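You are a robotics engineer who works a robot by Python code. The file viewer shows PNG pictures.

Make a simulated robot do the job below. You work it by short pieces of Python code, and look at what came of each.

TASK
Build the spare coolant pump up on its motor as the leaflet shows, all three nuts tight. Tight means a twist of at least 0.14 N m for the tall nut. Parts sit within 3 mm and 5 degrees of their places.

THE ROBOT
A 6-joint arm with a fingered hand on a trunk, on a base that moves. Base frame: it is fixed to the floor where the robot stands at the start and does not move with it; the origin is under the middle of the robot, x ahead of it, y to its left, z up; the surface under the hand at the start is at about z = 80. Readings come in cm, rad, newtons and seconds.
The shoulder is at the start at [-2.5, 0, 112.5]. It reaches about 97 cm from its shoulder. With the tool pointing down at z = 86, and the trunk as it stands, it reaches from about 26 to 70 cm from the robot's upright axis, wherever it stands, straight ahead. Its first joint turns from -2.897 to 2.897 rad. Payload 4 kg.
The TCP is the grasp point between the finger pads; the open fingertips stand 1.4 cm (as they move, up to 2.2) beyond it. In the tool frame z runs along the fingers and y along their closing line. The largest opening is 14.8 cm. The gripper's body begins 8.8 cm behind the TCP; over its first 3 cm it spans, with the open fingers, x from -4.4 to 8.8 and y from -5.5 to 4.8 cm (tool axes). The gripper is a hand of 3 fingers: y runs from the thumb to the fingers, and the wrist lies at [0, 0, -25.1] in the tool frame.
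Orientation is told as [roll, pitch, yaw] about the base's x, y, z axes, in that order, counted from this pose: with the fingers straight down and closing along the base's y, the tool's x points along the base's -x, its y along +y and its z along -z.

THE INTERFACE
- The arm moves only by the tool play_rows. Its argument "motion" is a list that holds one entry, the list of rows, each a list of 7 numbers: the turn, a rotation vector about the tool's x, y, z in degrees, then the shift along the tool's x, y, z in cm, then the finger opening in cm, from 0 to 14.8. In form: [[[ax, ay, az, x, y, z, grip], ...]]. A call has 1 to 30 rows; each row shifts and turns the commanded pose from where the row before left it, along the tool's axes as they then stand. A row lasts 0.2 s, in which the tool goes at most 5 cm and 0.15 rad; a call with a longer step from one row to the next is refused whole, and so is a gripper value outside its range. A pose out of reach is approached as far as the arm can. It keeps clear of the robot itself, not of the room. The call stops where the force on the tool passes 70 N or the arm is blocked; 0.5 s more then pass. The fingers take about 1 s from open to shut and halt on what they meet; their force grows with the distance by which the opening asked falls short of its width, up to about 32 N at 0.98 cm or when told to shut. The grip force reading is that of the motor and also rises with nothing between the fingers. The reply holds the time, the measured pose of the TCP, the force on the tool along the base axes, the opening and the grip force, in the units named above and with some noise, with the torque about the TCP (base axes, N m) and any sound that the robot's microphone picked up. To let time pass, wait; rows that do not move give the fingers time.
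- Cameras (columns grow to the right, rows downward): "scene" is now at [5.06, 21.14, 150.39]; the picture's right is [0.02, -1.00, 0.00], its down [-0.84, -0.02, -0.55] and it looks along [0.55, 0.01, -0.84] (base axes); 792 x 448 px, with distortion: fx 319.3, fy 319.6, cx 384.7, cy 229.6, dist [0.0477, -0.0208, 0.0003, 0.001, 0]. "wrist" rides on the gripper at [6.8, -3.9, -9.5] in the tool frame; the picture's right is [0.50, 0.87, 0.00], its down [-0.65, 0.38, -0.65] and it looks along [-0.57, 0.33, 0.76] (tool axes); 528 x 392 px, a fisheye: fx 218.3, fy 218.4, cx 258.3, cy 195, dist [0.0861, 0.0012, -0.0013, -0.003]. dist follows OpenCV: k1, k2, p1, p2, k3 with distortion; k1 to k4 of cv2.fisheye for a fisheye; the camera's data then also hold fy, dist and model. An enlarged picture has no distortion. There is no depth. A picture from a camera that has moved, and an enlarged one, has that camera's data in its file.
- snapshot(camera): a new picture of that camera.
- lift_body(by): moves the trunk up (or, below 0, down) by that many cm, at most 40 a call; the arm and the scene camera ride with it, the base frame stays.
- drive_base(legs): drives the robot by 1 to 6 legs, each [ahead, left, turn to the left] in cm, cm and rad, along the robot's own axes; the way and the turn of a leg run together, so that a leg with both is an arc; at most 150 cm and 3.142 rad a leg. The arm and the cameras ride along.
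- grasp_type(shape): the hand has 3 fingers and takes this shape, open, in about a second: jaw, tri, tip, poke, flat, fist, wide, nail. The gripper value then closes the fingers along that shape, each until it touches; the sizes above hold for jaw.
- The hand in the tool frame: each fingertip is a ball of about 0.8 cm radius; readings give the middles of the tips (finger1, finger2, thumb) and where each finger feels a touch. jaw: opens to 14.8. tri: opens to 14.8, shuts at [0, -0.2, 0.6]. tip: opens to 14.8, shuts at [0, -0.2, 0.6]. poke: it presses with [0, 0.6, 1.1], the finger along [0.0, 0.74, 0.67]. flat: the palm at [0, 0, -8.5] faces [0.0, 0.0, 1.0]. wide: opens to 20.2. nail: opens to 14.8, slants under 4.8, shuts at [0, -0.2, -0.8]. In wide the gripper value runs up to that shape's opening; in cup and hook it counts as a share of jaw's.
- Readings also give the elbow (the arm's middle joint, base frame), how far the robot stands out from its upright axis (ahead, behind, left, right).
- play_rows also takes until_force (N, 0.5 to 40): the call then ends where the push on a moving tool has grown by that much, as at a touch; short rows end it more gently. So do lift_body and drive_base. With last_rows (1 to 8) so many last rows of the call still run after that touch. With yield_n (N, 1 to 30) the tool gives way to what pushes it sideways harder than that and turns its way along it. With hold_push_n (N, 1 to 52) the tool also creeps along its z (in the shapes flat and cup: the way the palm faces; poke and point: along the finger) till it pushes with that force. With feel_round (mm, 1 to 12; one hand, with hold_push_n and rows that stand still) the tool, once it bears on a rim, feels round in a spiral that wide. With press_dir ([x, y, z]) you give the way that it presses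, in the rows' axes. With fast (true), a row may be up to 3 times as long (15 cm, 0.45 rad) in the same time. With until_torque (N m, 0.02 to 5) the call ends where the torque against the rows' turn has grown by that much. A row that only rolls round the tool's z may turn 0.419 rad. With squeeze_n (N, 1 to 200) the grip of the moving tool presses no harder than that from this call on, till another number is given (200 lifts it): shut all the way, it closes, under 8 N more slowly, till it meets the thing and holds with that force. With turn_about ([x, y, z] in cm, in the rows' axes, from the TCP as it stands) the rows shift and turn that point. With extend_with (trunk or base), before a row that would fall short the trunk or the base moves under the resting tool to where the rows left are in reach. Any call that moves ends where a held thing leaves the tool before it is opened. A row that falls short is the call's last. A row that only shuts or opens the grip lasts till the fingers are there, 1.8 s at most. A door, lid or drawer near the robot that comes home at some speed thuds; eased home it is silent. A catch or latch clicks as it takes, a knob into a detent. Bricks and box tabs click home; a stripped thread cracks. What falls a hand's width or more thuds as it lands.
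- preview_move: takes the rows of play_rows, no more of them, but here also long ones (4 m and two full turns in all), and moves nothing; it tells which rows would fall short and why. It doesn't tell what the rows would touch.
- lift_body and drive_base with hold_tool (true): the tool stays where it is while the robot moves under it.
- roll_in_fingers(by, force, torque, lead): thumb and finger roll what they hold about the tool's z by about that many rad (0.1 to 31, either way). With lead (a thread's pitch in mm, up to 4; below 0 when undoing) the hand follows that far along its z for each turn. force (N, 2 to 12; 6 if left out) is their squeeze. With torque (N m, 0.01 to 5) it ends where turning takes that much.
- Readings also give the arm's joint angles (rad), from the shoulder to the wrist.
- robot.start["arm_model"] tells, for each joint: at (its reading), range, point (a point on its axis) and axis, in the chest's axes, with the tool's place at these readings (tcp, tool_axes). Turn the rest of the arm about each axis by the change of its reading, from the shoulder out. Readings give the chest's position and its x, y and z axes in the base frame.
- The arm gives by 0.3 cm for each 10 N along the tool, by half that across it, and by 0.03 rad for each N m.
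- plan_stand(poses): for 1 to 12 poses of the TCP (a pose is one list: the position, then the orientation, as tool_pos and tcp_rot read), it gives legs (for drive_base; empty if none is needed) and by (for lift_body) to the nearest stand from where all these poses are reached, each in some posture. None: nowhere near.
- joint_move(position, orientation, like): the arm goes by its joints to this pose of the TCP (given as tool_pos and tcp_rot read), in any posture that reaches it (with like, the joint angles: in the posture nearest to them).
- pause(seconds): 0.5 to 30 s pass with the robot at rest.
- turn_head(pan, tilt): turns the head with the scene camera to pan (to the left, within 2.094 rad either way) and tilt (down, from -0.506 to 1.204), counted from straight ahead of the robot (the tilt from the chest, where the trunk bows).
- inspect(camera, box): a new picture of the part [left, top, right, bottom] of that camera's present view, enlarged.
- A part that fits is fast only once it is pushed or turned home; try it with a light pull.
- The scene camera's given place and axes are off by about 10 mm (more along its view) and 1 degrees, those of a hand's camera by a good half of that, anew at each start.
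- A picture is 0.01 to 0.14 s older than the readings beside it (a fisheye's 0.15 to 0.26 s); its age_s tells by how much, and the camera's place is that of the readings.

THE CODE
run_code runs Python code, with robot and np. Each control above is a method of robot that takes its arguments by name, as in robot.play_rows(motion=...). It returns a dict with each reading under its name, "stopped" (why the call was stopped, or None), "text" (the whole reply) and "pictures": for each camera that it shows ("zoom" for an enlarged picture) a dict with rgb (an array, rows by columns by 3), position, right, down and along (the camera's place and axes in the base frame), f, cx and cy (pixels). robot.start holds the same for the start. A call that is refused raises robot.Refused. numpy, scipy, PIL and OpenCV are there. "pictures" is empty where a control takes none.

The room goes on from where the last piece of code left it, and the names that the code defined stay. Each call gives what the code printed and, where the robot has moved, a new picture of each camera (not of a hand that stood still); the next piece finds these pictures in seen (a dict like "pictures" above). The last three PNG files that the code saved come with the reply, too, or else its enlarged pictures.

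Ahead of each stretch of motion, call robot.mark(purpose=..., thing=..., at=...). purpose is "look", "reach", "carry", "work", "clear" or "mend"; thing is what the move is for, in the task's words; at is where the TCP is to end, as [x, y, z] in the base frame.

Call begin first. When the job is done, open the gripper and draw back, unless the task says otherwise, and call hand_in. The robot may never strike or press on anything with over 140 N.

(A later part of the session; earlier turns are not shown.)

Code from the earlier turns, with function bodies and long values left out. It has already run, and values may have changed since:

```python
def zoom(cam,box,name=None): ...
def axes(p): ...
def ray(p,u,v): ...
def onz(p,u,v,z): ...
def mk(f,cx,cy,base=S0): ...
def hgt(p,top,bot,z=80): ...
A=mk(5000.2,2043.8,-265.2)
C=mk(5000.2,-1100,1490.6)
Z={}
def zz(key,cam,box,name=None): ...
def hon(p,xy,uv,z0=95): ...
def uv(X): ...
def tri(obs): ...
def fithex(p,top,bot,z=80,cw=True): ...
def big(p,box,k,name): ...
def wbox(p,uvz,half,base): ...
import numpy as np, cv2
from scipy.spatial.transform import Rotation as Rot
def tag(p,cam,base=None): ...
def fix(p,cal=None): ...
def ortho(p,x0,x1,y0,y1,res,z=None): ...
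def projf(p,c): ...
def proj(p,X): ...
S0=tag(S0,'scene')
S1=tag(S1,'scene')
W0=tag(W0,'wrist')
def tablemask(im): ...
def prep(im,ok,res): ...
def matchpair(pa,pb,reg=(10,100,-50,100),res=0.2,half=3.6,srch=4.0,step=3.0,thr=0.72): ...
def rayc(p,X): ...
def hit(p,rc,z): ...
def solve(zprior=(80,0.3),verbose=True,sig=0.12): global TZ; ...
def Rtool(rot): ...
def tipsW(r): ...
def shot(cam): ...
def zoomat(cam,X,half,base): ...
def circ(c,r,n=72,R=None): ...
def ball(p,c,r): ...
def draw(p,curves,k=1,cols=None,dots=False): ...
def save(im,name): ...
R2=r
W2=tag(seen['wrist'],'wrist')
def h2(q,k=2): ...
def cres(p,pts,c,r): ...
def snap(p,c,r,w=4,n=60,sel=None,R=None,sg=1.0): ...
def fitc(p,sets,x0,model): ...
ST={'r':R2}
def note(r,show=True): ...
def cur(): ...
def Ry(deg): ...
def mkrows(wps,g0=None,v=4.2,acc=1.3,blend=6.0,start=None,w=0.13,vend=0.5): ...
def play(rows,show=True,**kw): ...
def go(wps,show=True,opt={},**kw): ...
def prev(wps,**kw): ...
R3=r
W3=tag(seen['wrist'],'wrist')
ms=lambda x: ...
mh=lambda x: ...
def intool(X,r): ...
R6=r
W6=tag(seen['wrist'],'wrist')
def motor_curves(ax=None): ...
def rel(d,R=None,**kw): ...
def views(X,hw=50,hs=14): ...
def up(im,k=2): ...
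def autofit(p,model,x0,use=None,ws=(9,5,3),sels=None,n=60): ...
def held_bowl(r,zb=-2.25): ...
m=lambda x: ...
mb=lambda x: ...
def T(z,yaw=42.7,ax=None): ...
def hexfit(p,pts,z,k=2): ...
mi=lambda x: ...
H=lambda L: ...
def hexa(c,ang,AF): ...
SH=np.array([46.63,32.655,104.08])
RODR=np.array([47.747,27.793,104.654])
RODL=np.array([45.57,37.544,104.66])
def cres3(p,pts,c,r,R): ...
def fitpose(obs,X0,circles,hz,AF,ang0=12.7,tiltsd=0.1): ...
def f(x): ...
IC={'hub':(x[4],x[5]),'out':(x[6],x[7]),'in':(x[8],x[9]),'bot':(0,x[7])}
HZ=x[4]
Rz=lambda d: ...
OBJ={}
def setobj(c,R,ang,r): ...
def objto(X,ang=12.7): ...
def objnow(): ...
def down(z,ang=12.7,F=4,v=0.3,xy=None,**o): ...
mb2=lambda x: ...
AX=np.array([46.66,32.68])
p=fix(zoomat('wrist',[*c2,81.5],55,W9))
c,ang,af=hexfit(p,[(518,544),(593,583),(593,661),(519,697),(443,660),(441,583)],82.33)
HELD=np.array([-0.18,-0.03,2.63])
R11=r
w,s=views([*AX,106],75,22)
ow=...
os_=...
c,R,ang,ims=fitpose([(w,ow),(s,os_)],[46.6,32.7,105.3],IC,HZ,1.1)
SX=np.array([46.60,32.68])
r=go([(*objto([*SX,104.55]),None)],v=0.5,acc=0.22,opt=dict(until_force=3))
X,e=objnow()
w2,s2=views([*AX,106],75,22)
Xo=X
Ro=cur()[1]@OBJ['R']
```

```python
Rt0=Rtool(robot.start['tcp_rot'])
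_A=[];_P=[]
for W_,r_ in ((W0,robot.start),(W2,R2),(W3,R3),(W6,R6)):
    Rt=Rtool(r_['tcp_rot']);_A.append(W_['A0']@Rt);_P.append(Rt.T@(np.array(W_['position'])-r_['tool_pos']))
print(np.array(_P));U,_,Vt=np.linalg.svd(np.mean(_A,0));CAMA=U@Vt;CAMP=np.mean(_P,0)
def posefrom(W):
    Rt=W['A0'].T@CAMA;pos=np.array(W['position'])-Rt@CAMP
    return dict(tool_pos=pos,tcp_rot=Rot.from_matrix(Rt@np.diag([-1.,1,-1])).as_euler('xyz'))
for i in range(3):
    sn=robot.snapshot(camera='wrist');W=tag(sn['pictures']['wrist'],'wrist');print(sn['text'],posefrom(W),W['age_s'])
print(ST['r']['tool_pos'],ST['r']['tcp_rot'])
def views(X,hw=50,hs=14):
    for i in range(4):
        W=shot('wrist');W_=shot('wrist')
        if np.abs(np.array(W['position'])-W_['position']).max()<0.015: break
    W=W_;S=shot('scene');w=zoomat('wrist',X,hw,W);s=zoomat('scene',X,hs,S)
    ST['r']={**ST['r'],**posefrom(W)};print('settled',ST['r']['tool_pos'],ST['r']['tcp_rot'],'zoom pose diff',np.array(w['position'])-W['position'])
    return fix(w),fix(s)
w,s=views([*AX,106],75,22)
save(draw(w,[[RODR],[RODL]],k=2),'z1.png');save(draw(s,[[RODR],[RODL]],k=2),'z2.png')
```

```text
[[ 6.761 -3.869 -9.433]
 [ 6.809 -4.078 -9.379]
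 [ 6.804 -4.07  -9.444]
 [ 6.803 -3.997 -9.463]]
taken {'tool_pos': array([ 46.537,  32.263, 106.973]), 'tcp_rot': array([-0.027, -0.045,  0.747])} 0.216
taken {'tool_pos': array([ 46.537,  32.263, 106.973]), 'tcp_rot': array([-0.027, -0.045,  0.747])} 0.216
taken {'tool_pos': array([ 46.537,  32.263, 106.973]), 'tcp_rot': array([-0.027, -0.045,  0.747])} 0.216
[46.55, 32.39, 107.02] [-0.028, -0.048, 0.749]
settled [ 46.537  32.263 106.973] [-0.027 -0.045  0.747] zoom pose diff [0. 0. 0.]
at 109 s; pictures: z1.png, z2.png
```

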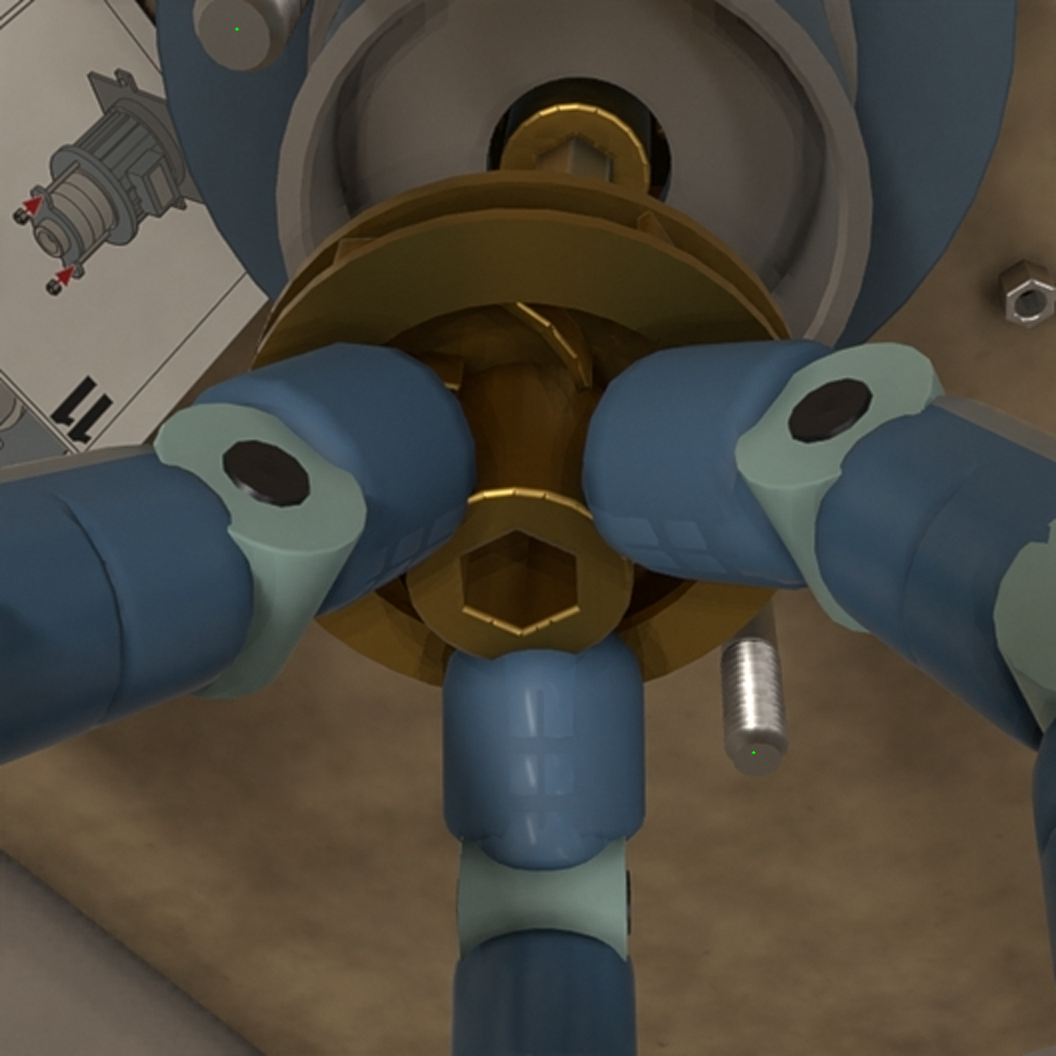

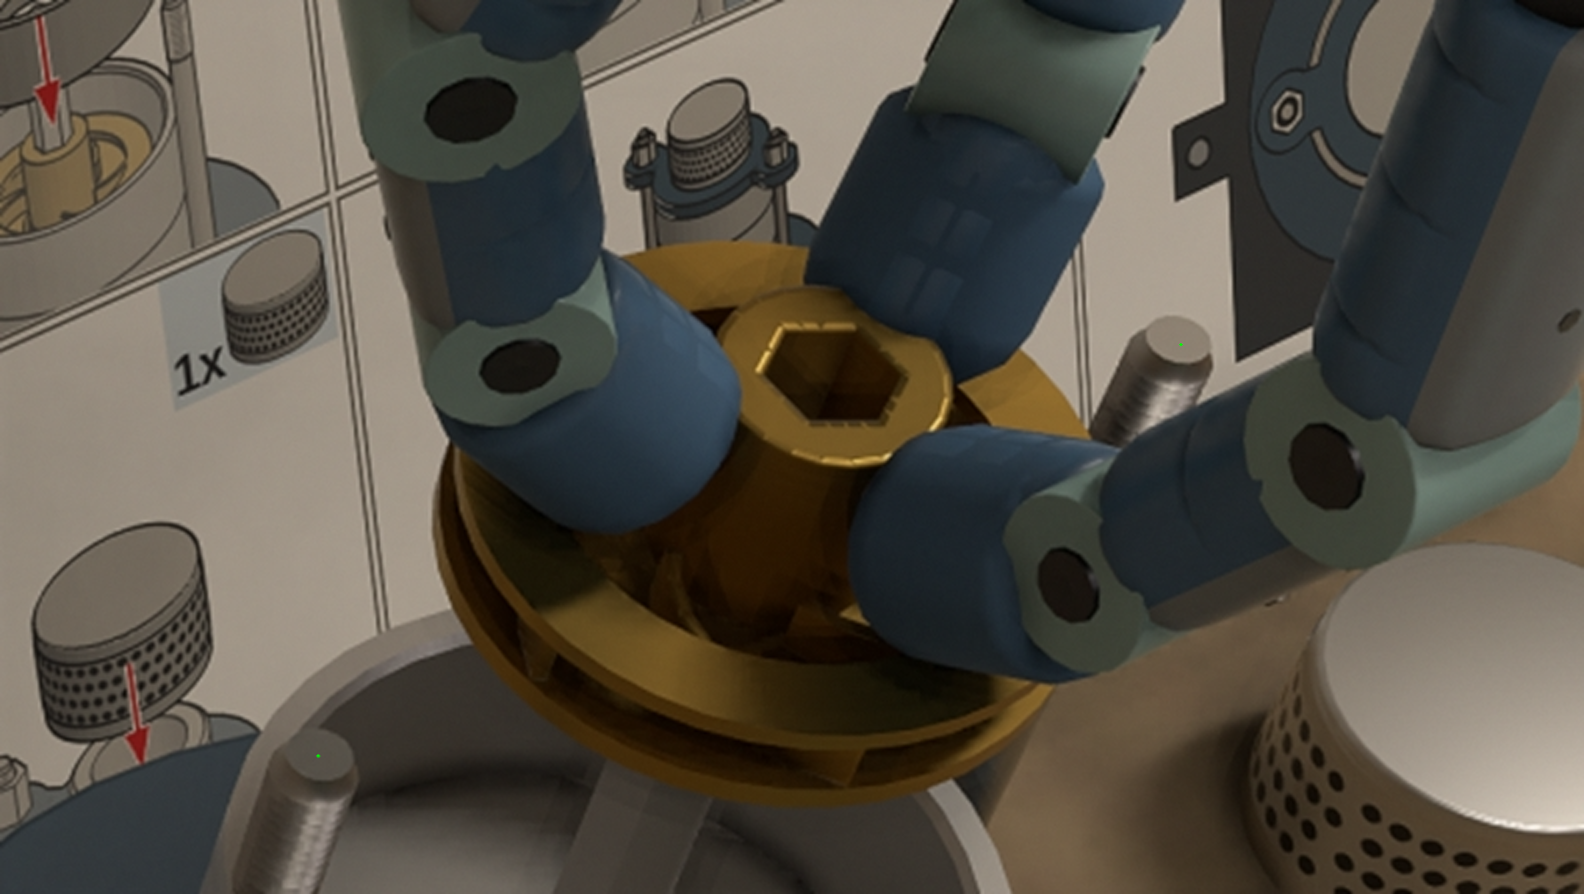

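```python
CAMP=np.array([6.79,-3.94,-9.46])
def sync():
    W=shot('wrist');ST['r']={**ST['r'],**posefrom(W)};return W
_play=play
def play(rows,show=True,**kw):
    r=_play(rows,show,**kw);sync()
    if show: print('   pic pose',ST['r']['tool_pos'],ST['r']['tcp_rot'])
    return ST['r']
sync()
ow={'hex':[(519,529),(577,559),(580,610),(522,636),(462,610),(460,556)],'hub':[(407,572),(520,489),(633,582)],'out':[(525,208),(400,229),(650,233),(370,656),(700,660),(320,620),(770,598)],'in':[(520,303),(400,334),(650,344)],'bot':[(525,170)]}
os_={'hex':[(780,323),(855,324),(911,373),(886,426),(810,425),(754,373)],'out':[(720,240),(1075,418),(640,680),(740,722),(850,735)],'bot':[(433,510),(700,787),(830,806),(1000,740)]}
c,R,ang,ims=fitpose([(w,ow),(s,os_)],[46.6,32.7,104.5],IC,HZ,1.1)
_=fitpose([(w,ow)],[46.6,32.7,104.5],IC,HZ,1.1);_=fitpose([(s,os_)],[46.6,32.7,104.5],IC,HZ,1.1)
setobj(c,R,ang,ST['r']);print(OBJ['c'])
SX=np.array([46.61,32.67])
r=down(102.9,v=0.25)
```

```text
base [ 46.775  32.56  104.462] top [ 46.744  32.563 106.734] tilt deg [-0.083 -0.787] hex 13.9 AF 1.138 res 1.09
base [ 46.713  32.429 104.612] top [ 46.69   32.471 106.884] tilt deg [-1.065 -0.598] hex 12.2 AF 1.093 res 0.68
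base [ 47.059  32.35  104.128] top [ 46.999  32.325 106.4  ] tilt deg [ 0.608 -1.511] hex 14.9 AF 1.187 res 0.53
[-0.266  0.189  2.493]
t: 111.5 | tool_pos: [46.48, 32.48, 105.45] | tcp_rot: [-0.019, -0.043, 0.73] | ft_force: [0.6, -0.1, -1.7] | torque: [0.02, -0.04, 0.01] | opening: 1.71 | finger_force: 11.5 | fingertips: [[1.25, 0.67, 0.49], [-1.59, 0.87, 0.6], [-0.1, -1.59, 0.47]] | touch: [[0.62, 0.56, 0.66], [-1.32, 0.58, 0.61], [-0.37, -1.13, 0.58]] | joint angles: [0.314, 0.07, 0.0, 2.026, 0.087, 0.883, -2.677] | joints allow a turn about the tool's z of: [5.585, -0.349]
   pic pose [ 46.353  32.448 105.417] [-0.02  -0.039  0.731]
object at [ 46.532  32.794 102.932] rpy [-0.093 -0.25  13.005]
at 111 s; pictures: scene, wrist
```

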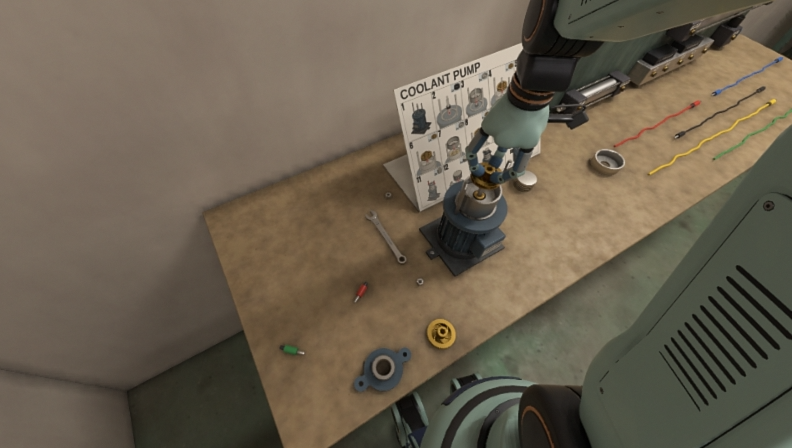

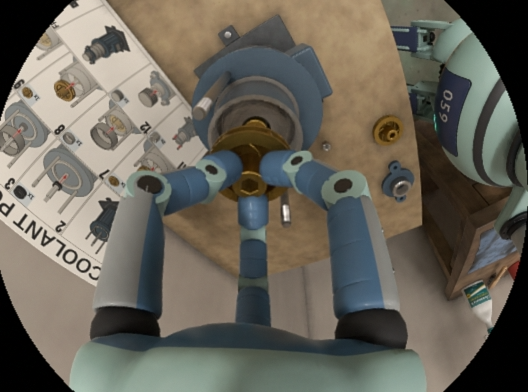

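```python
r=down(101.2,F=5,v=0.25,xy=[46.59,32.71])
if not r['stopped']:
    p0,_=cur();F=np.array(r['ft_force'][:2]);d=0.015*F*(np.linalg.norm(F)>1.5)
    r=go([(p0+[*d,-0.4],None,None),(p0+[*d,-3.7],None,None)],v=0.4,acc=0.25,blend=.1,opt=dict(until_force=6));objnow()
w,s=views([*AX,100],75,22);save(up(w['rgb']),'z1.png');save(up(s['rgb']),'z2.png')
```

```text
t: 113.6 | tool_pos: [46.54, 32.41, 103.72] | tcp_rot: [-0.009, -0.039, 0.723] | ft_force: [-1.3, 2.5, 0.3] | torque: [0.05, -0.01, 0.01] | opening: 1.75 | finger_force: 11.8 | fingertips: [[1.25, 0.67, 0.49], [-1.59, 0.87, 0.6], [-0.1, -1.59, 0.47]] | touch: [[0.7, 0.5, 0.47], [-1.22, 0.65, 0.62], [-0.32, -1.0, 0.52]] | joint angles: [0.316, 0.101, 0.0, 2.04, 0.093, 0.846, -2.677] | joints allow a turn about the tool's z of: [5.585, -0.349]
   pic pose [ 46.412  32.423 103.801] [-0.011 -0.038  0.723]
object at [ 46.575  32.783 101.318] rpy [ 0.342  0.094 12.564]
t: 116.3 | tool_pos: [46.5, 32.3, 100.49] | tcp_rot: [-0.009, -0.037, 0.722] | ft_force: [-2.3, 1.3, 0.3] | torque: [-0.03, 0.03, -0.01] | opening: 1.68 | finger_force: 11.5 | fingertips: [[1.15, 0.81, 0.57], [-1.55, 0.95, 0.56], [-0.1, -1.59, 0.47]] | touch: [[0.7, 0.53, 0.56], [-1.13, 0.57, 0.6], [-0.22, -0.99, 0.49]] | joint angles: [0.311, 0.157, 0.0, 2.075, 0.098, 0.757, -2.681] | joints allow a turn about the tool's z of: [5.585, -0.349] | stopped in row 11: the force on the tool changed by as much as was asked; the commanded pose now lies on the row's line, as far along as the tool got
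   pic pose [ 46.355  32.279 100.457] [-0.011 -0.035  0.722]
object at [46.514 32.632 97.972] rpy [ 0.225  0.235 12.55 ]
settled [ 46.355  32.279 100.457] [-0.011 -0.035  0.722] zoom pose diff [0. 0. 0.]
at 116 s; pictures: scene, wrist, z1.png, z2.png
```

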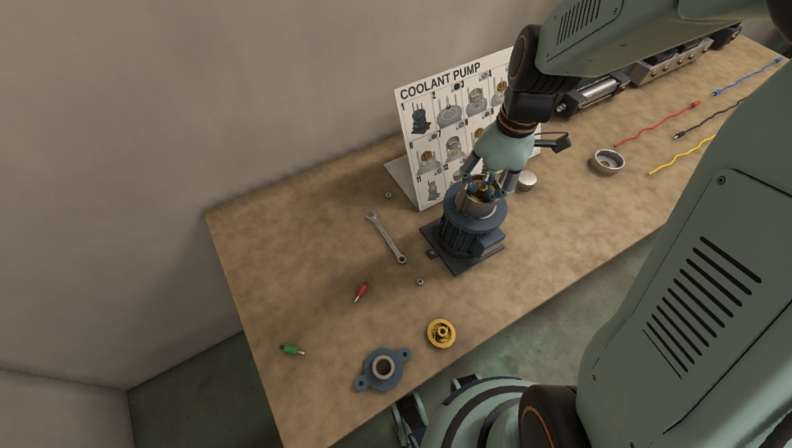

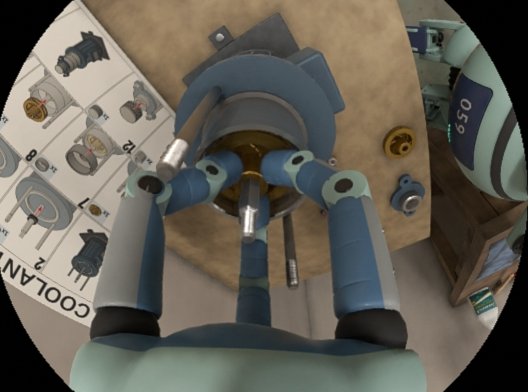

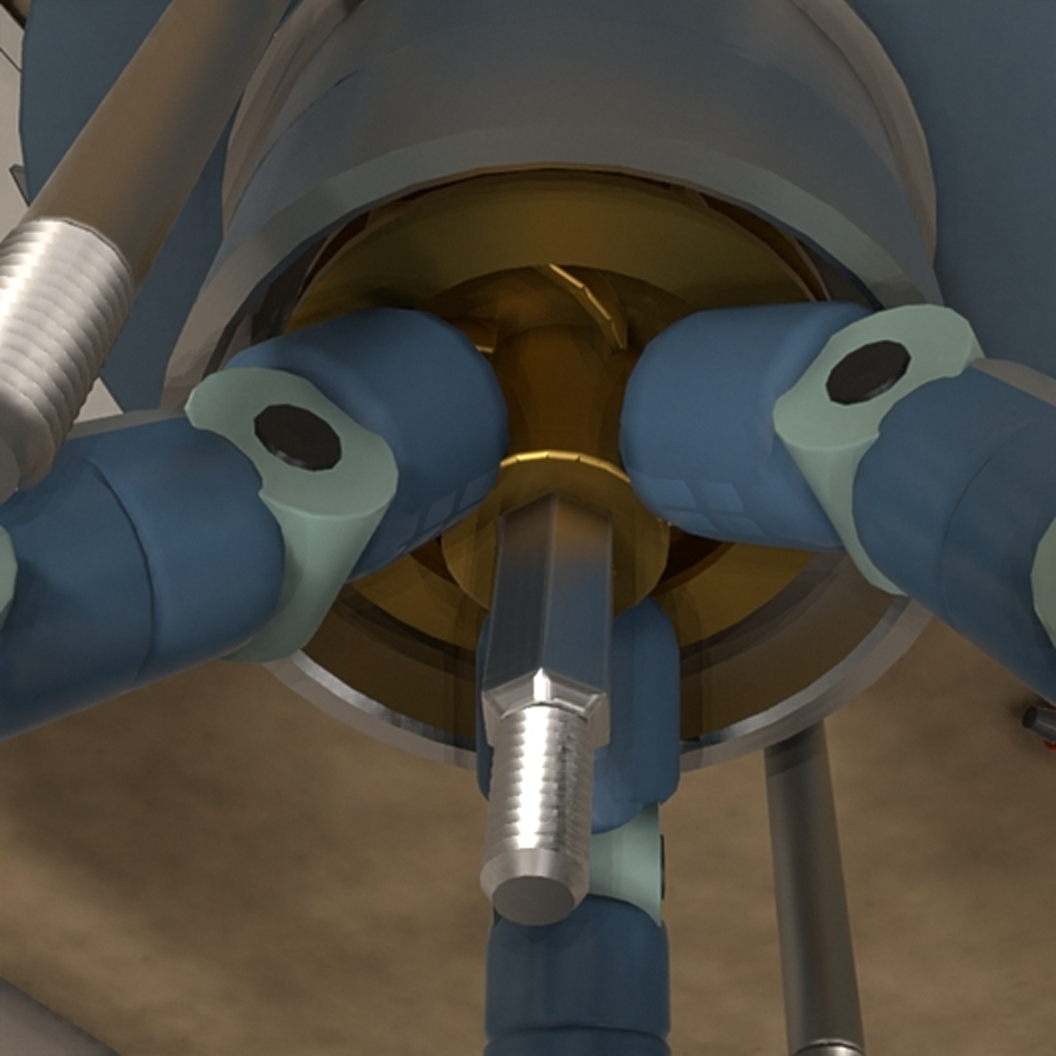

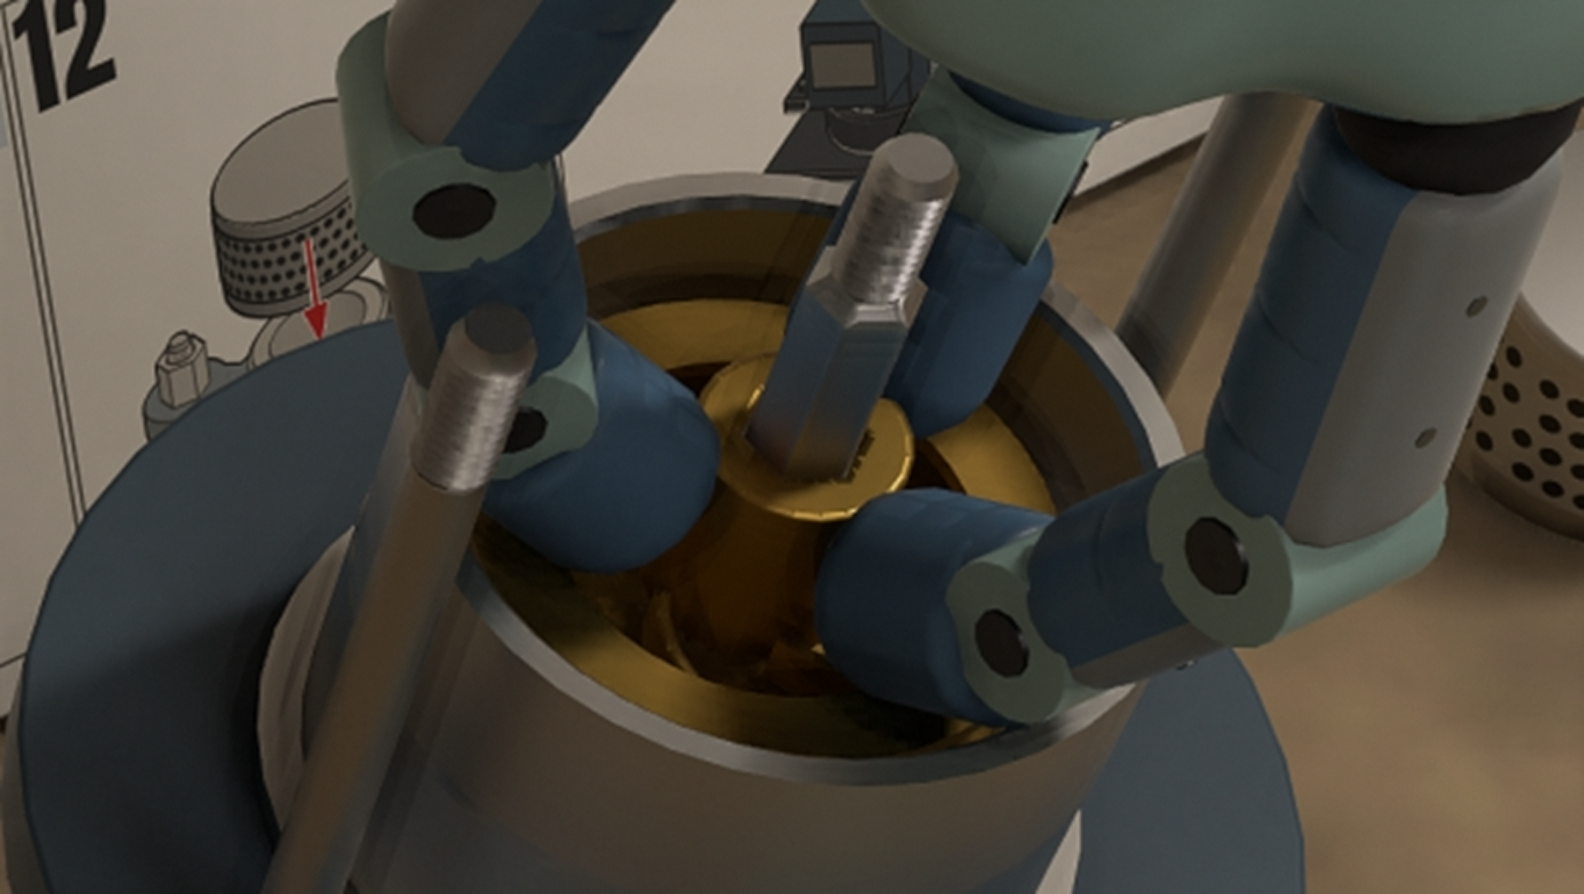

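```python
robot.mark(purpose="clear",thing="impeller 2",at=[46.4,32.3,114])
r=play([[0,0,0,0,0,0,2.4]])
p0,_=cur()
r=go([([p0[0],p0[1],103],Ry(42),3.2),([p0[0],p0[1],109],Ry(42.7),4),([46.4,31,115],Ry(35),7)],blend=2,acc=0.9)
W14=shot('wrist');S14=shot('scene')
for nm,p_,b_ in (('A',A,S0),('C',C,S0),('nB1',Z['nB1'],S1)):
    Z['n'+nm]=tag(p_,'scene',b_)
xA=fithex(fix(Z['nA']),[(375,185),(422,193),(432,236),(393,267),(346,262),(337,217)],{2:(451,267),3:(414,302),4:(365,293)})
xC=fithex(fix(Z['nC']),[(372,181),(407,187),(421,213),(396,234),(358,227),(346,198)],{2:(405,258),3:(381,278),4:(343,270),5:(331,240)})
xB=fithex(fix(Z['nnB1']),[(370,176),(423,196),(452,247),(421,270),(367,247),(340,199)],{5:(311,242),4:(337,289),3:(392,312)})
print(uv(xA),uv(xB),uv(xC))
Z['lf']=fix(zoomat('scene',[66,42,90],62,S14));save(up(Z['lf']['rgb']),'z1.png')
Z['nc']=fix(zoomat('scene',[78,-8,84],36,S14));save(up(Z['nc']['rgb']),'z2.png')
Z['i3']=fix(zoomat('scene',[26.9,46.4,81],18,S14));save(up(Z['i3']['rgb']),'z3.png')
```

```text
t: 117.3 | tool_pos: [46.6, 32.27, 100.39] | tcp_rot: [-0.012, -0.039, 0.722] | ft_force: [0.8, 0.2, 0.3] | mean force: [-1.0, 1.16, 0.24] | torque: [0.01, 0.02, 0.0] | opening: 2.35 | finger_force: 0.1 | fingertips: [[1.49, 1.04, 0.59], [-1.91, 1.07, 0.64], [-0.06, -1.8, 0.52]] | joint angles: [0.314, 0.157, 0.0, 2.075, 0.098, 0.756, -2.684] | joints allow a turn about the tool's z of: [5.585, -0.349]
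   pic pose [ 46.552  32.25  100.335] [-0.013 -0.037  0.722]
t: 119.3 | tool_pos: [46.54, 31.15, 115.14] | tcp_rot: [0.003, -0.005, 0.615] | ft_force: [-0.2, -0.3, 0.3] | torque: [0.03, -0.01, -0.04] | opening: 6.99 | finger_force: 0.1 | fingertips: [[3.54, 2.11, 0.64], [-3.69, 2.11, 0.6], [-0.04, -4.21, 0.48]] | joint angles: [0.344, 0.003, 0.0, 1.812, 0.052, 1.201, -2.555] | joints allow a turn about the tool's z of: [5.411, -0.349]
   pic pose [ 46.498  31.098 115.082] [-0.001 -0.005  0.615]
xy [38.708 46.442] corner deg 21.4 AF 1.285 h 1.113 h/AF 0.866 rms 0.87
xy [77.959 -5.901] corner deg 13.0 AF 1.264 h 1.13 h/AF 0.895 rms 1.32
xy [64.427 45.715] corner deg 4.1 AF 1.285 h 1.177 h/AF 0.916 rms 0.88
[47.5 37.4] [72.5 31.3] [ 75. -22.]
at 119 s; pictures: scene, wrist, z1.png, z2.png, z3.png
```

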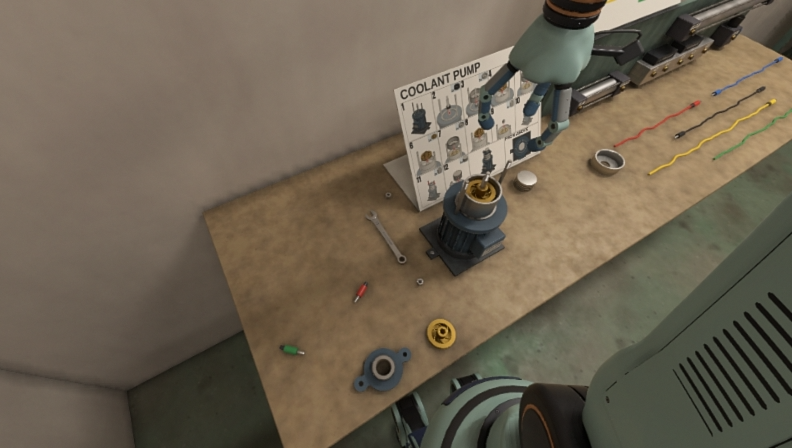

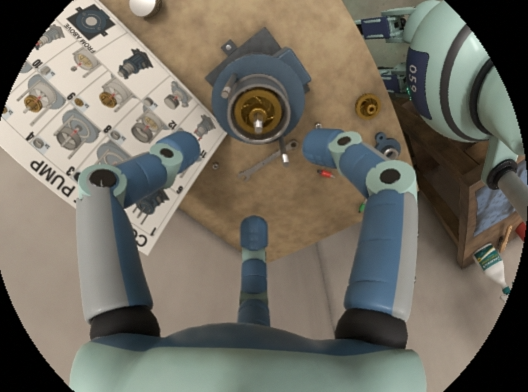

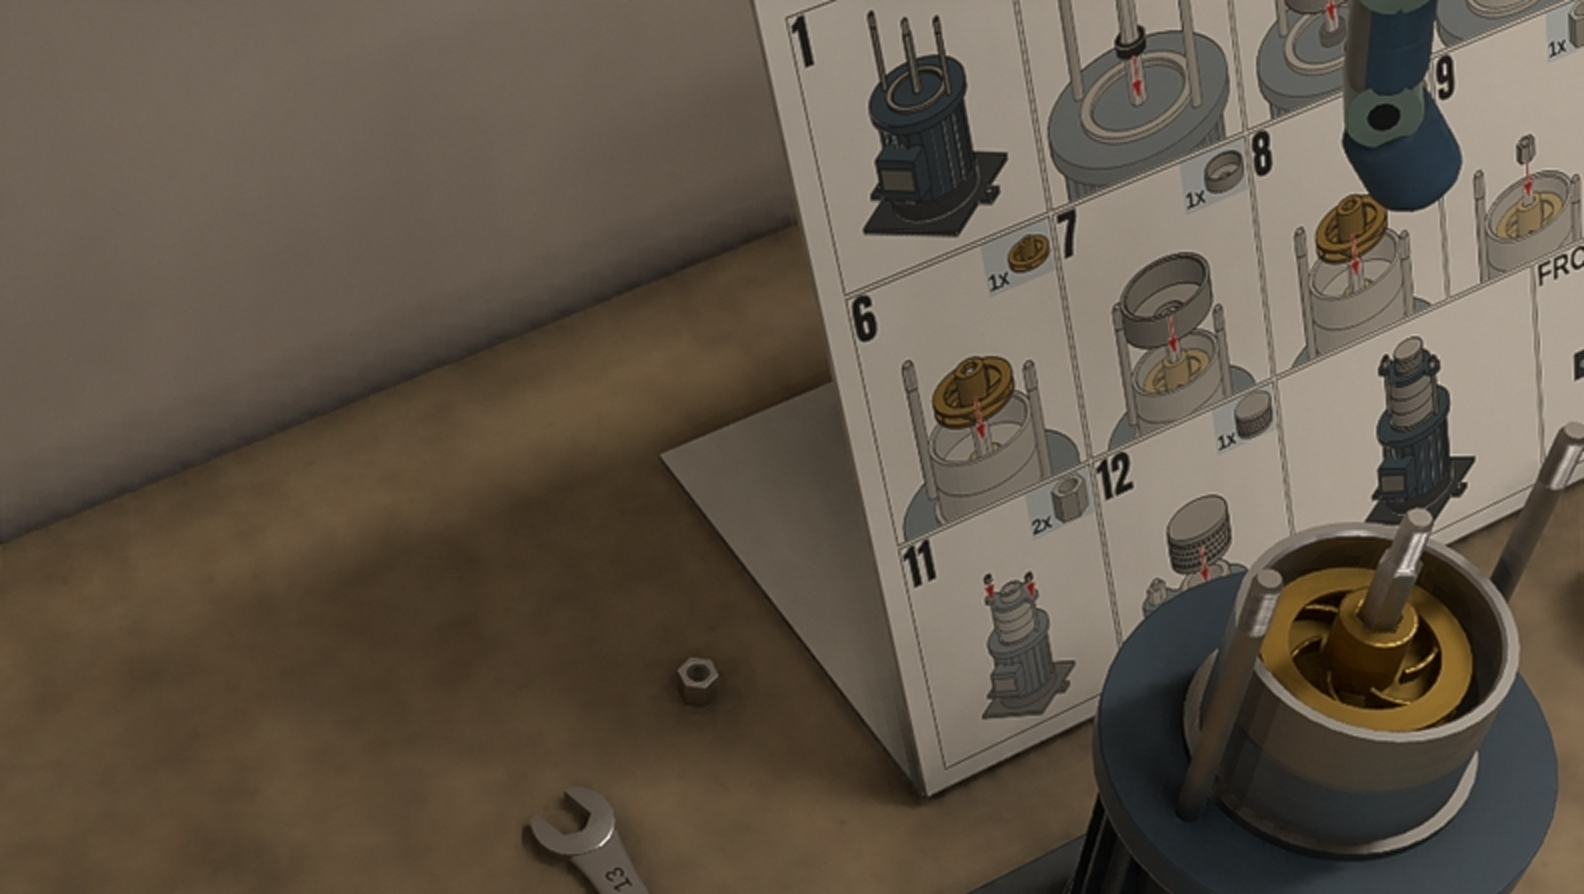

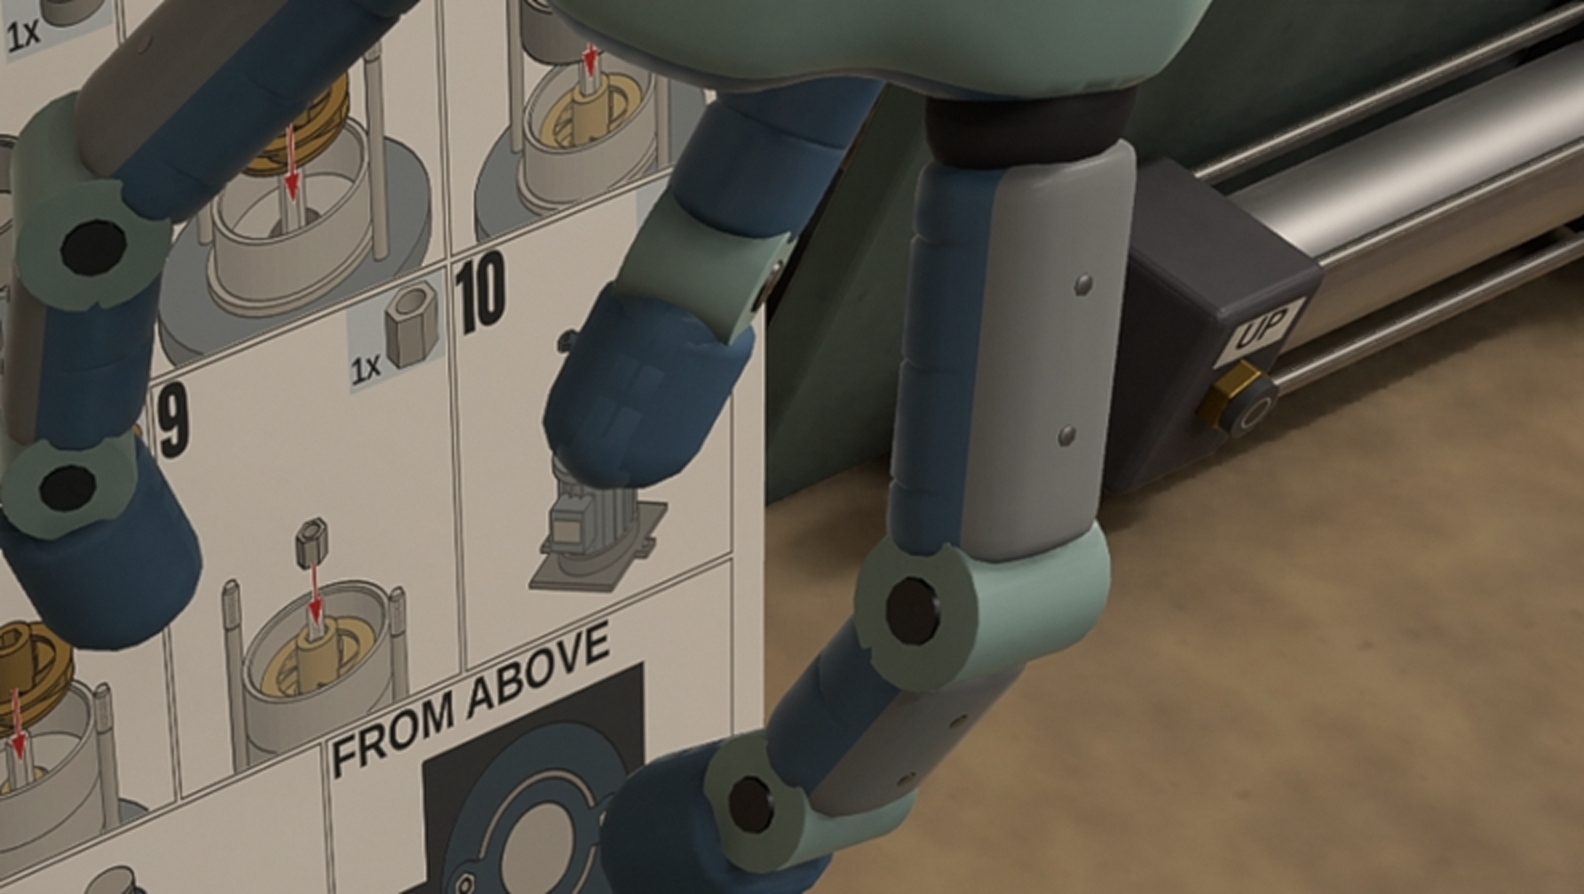

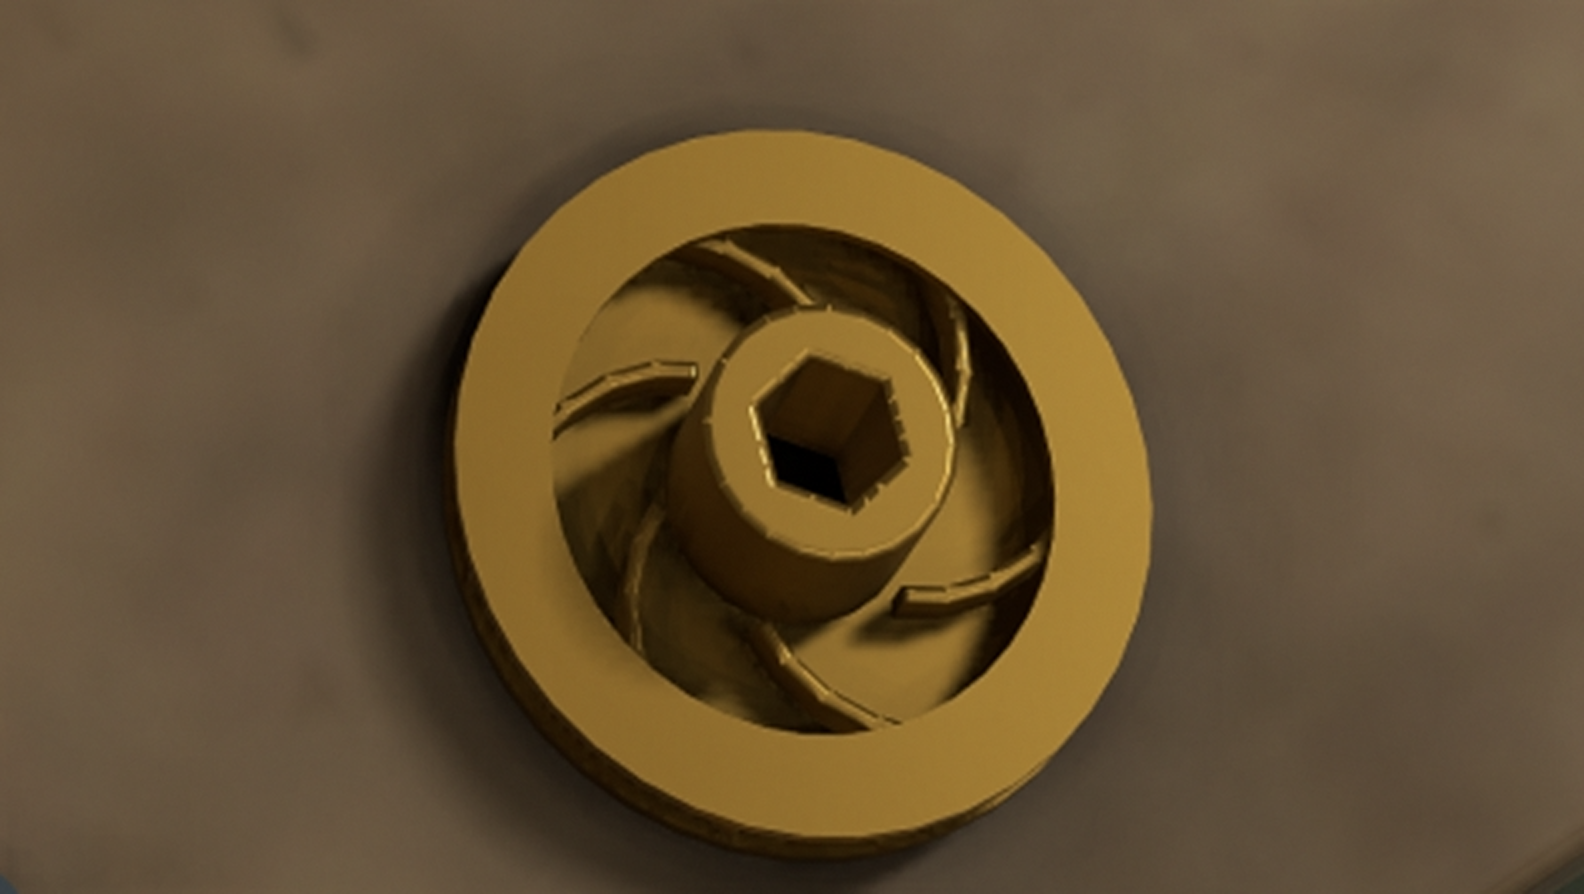

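```python
I3=hexfit(Z['i3'],[(808,348),(890,375),(912,458),(853,515),(771,487),(749,405)],82.33);print('imp3',I3)
p=Z['lf']
for nm,q,z in (('leaf front',(926,797),80),('leaf back',(660,456),80.1),('nutB',(698,672),81.15),('spanner tip',(570,788),80.4),('table back',(400,383),80)):
    X=onz(p,*h2(q),z);print(nm,X,uv(X))
fw=fix(W14)
Z['cv']=fix(zoomat('scene',[23.9,60,81],28,S14));save(up(Z['cv']['rgb']),'z1.png')
Z['wl']=fix(zoomat('wrist',[66,42,88],45,W14));save(up(Z['wl']['rgb']),'z2.png')
im,_,_,_=ortho(fix(S0),55,100,-40,10,0.06);save(im[::-1,::-1],'z3.png')
```

```text
imp3 (array([26.765, 46.327]), np.float64(53.3583444347813), np.float64(1.1935483731632772))
leaf front [57.374 39.398 80.   ] [64.3 26.6]
leaf back [75.905 43.683 80.1  ] [83.3 26.9]
nutB [64.355 45.825 81.15 ] [72.5 31.4]
spanner tip [61.244 51.634 80.4  ] [70.7 37.7]
table back [82.883 52.578 80.   ] [92.  34.2]
at 119 s; pictures: z1.png, z2.png, z3.png
```

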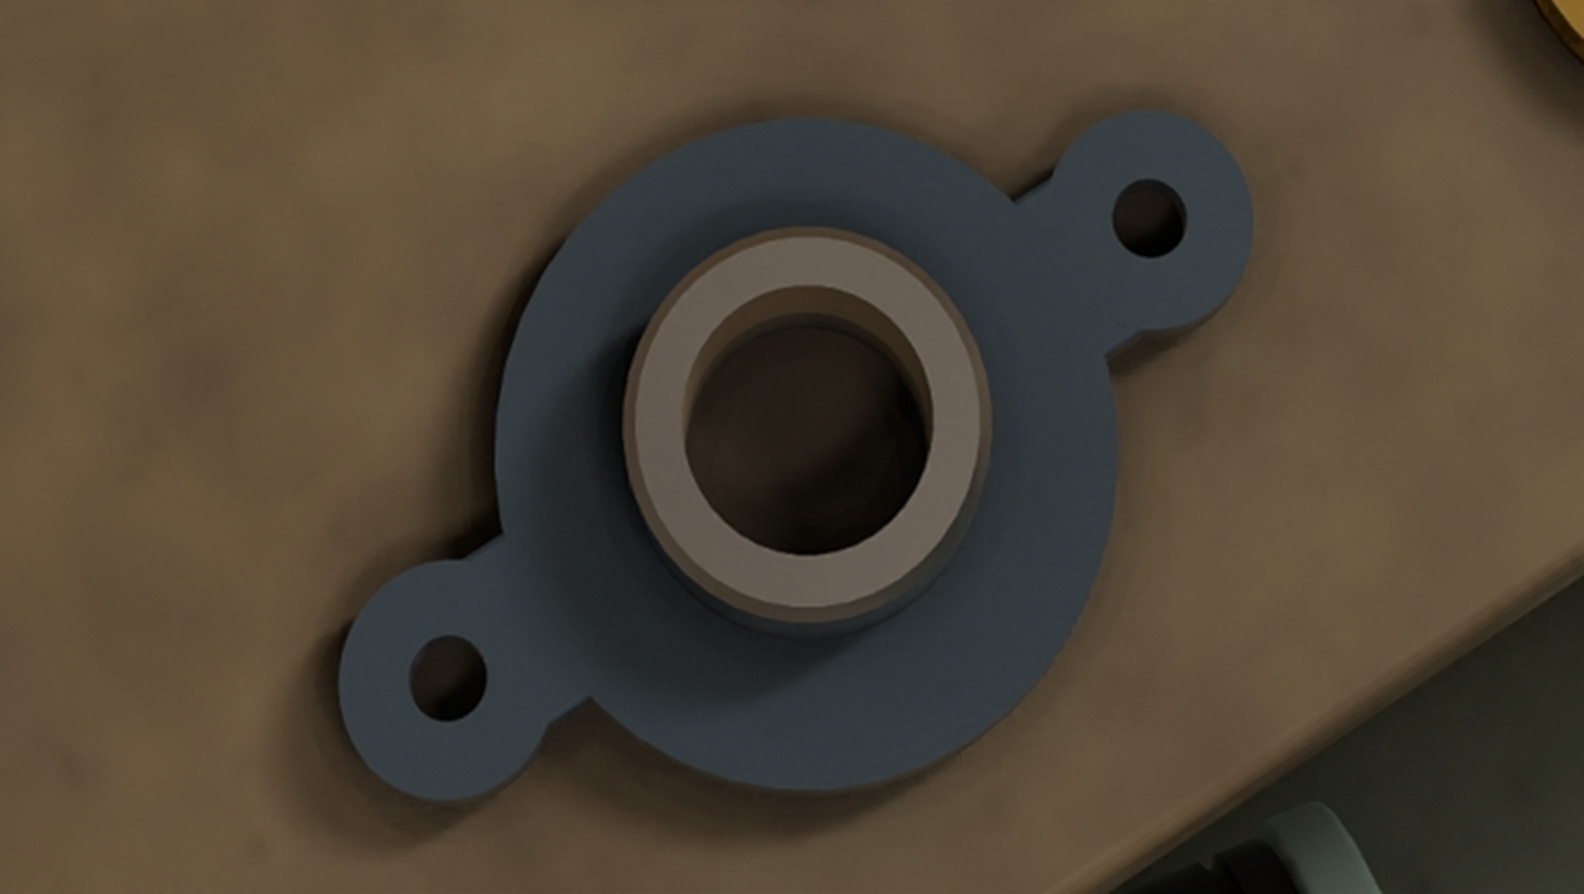

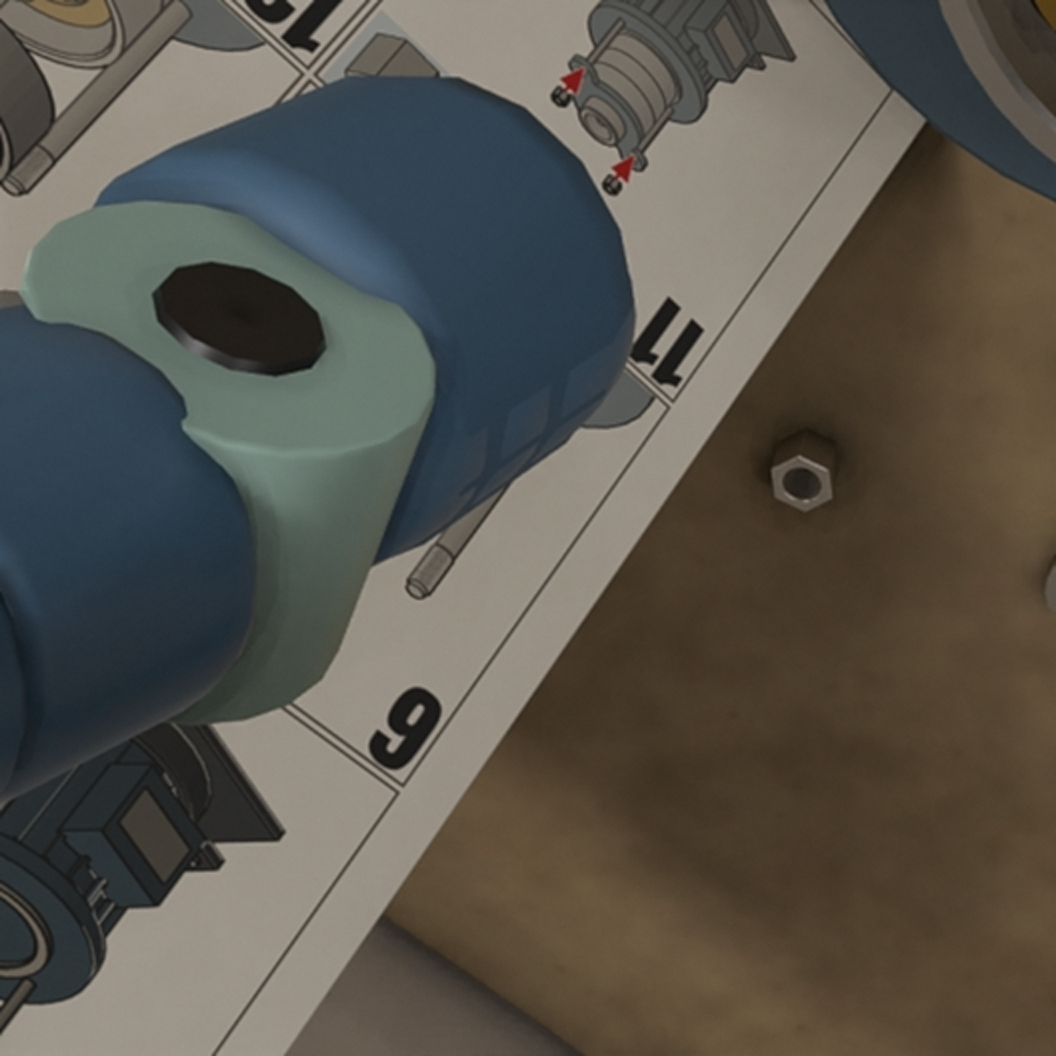

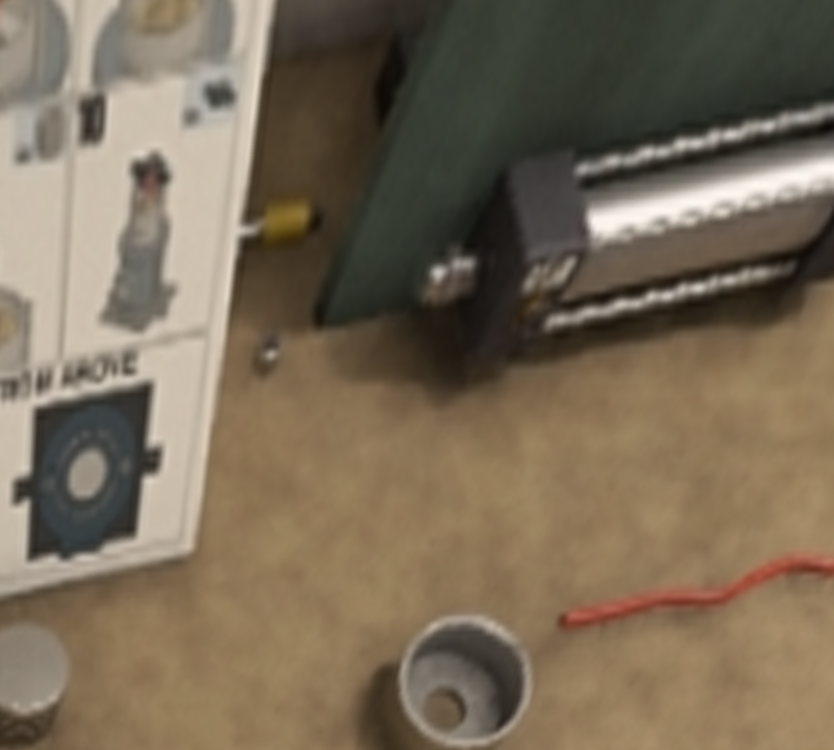

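```python
robot.mark(purpose="reach",thing="bowl 3",at=[56.9,-16.4,82.3])
r=note(robot.drive_base(legs=[[7.1,-28.7,0]]));print(r['robot x, y, heading'],r['chest position'],r['stands out'])
W15=sync();S15=shot('scene');print(ST['r']['tool_pos'])
Z['c15s']=fix(zoomat('scene',[78,-8,84],36,S15));save(up(Z['c15s']['rgb']),'z1.png')
Z['c15w']=fix(zoomat('wrist',[78,-8,84],45,W15));save(up(Z['c15w']['rgb']),'z2.png')
s=fix(zoomat('scene',[*SX,101],24,S15));save(draw(s,[circ(SH,.29),circ(RODL,.29),circ(RODR,.29),circ([*SX,99.85],3.81),circ([*SX,100.25],1.06)],k=2),'z3.png')
```

```text
t: 122.8 | tool_pos: [53.29, 1.36, 115.15] | tcp_rot: [0.001, -0.005, 0.609] | ft_force: [-0.1, -0.6, -0.3] | torque: [-0.03, 0.01, 0.03] | opening: 7.0 | finger_force: 0.0 | fingertips: [[3.69, 2.15, 0.63], [-3.71, 2.18, 0.64], [0.01, -4.32, 0.51]] | joint angles: [0.344, 0.002, 0.0, 1.812, 0.052, 1.203, -2.555]
[15.67, 15.05, -0.018] [10.19, 14.94, 112.78] [43.1, 27.8, 34.9, 26.0]
[ 53.156   1.285 115.1  ]
at 123 s; pictures: scene, wrist, z1.png, z2.png, z3.png
```

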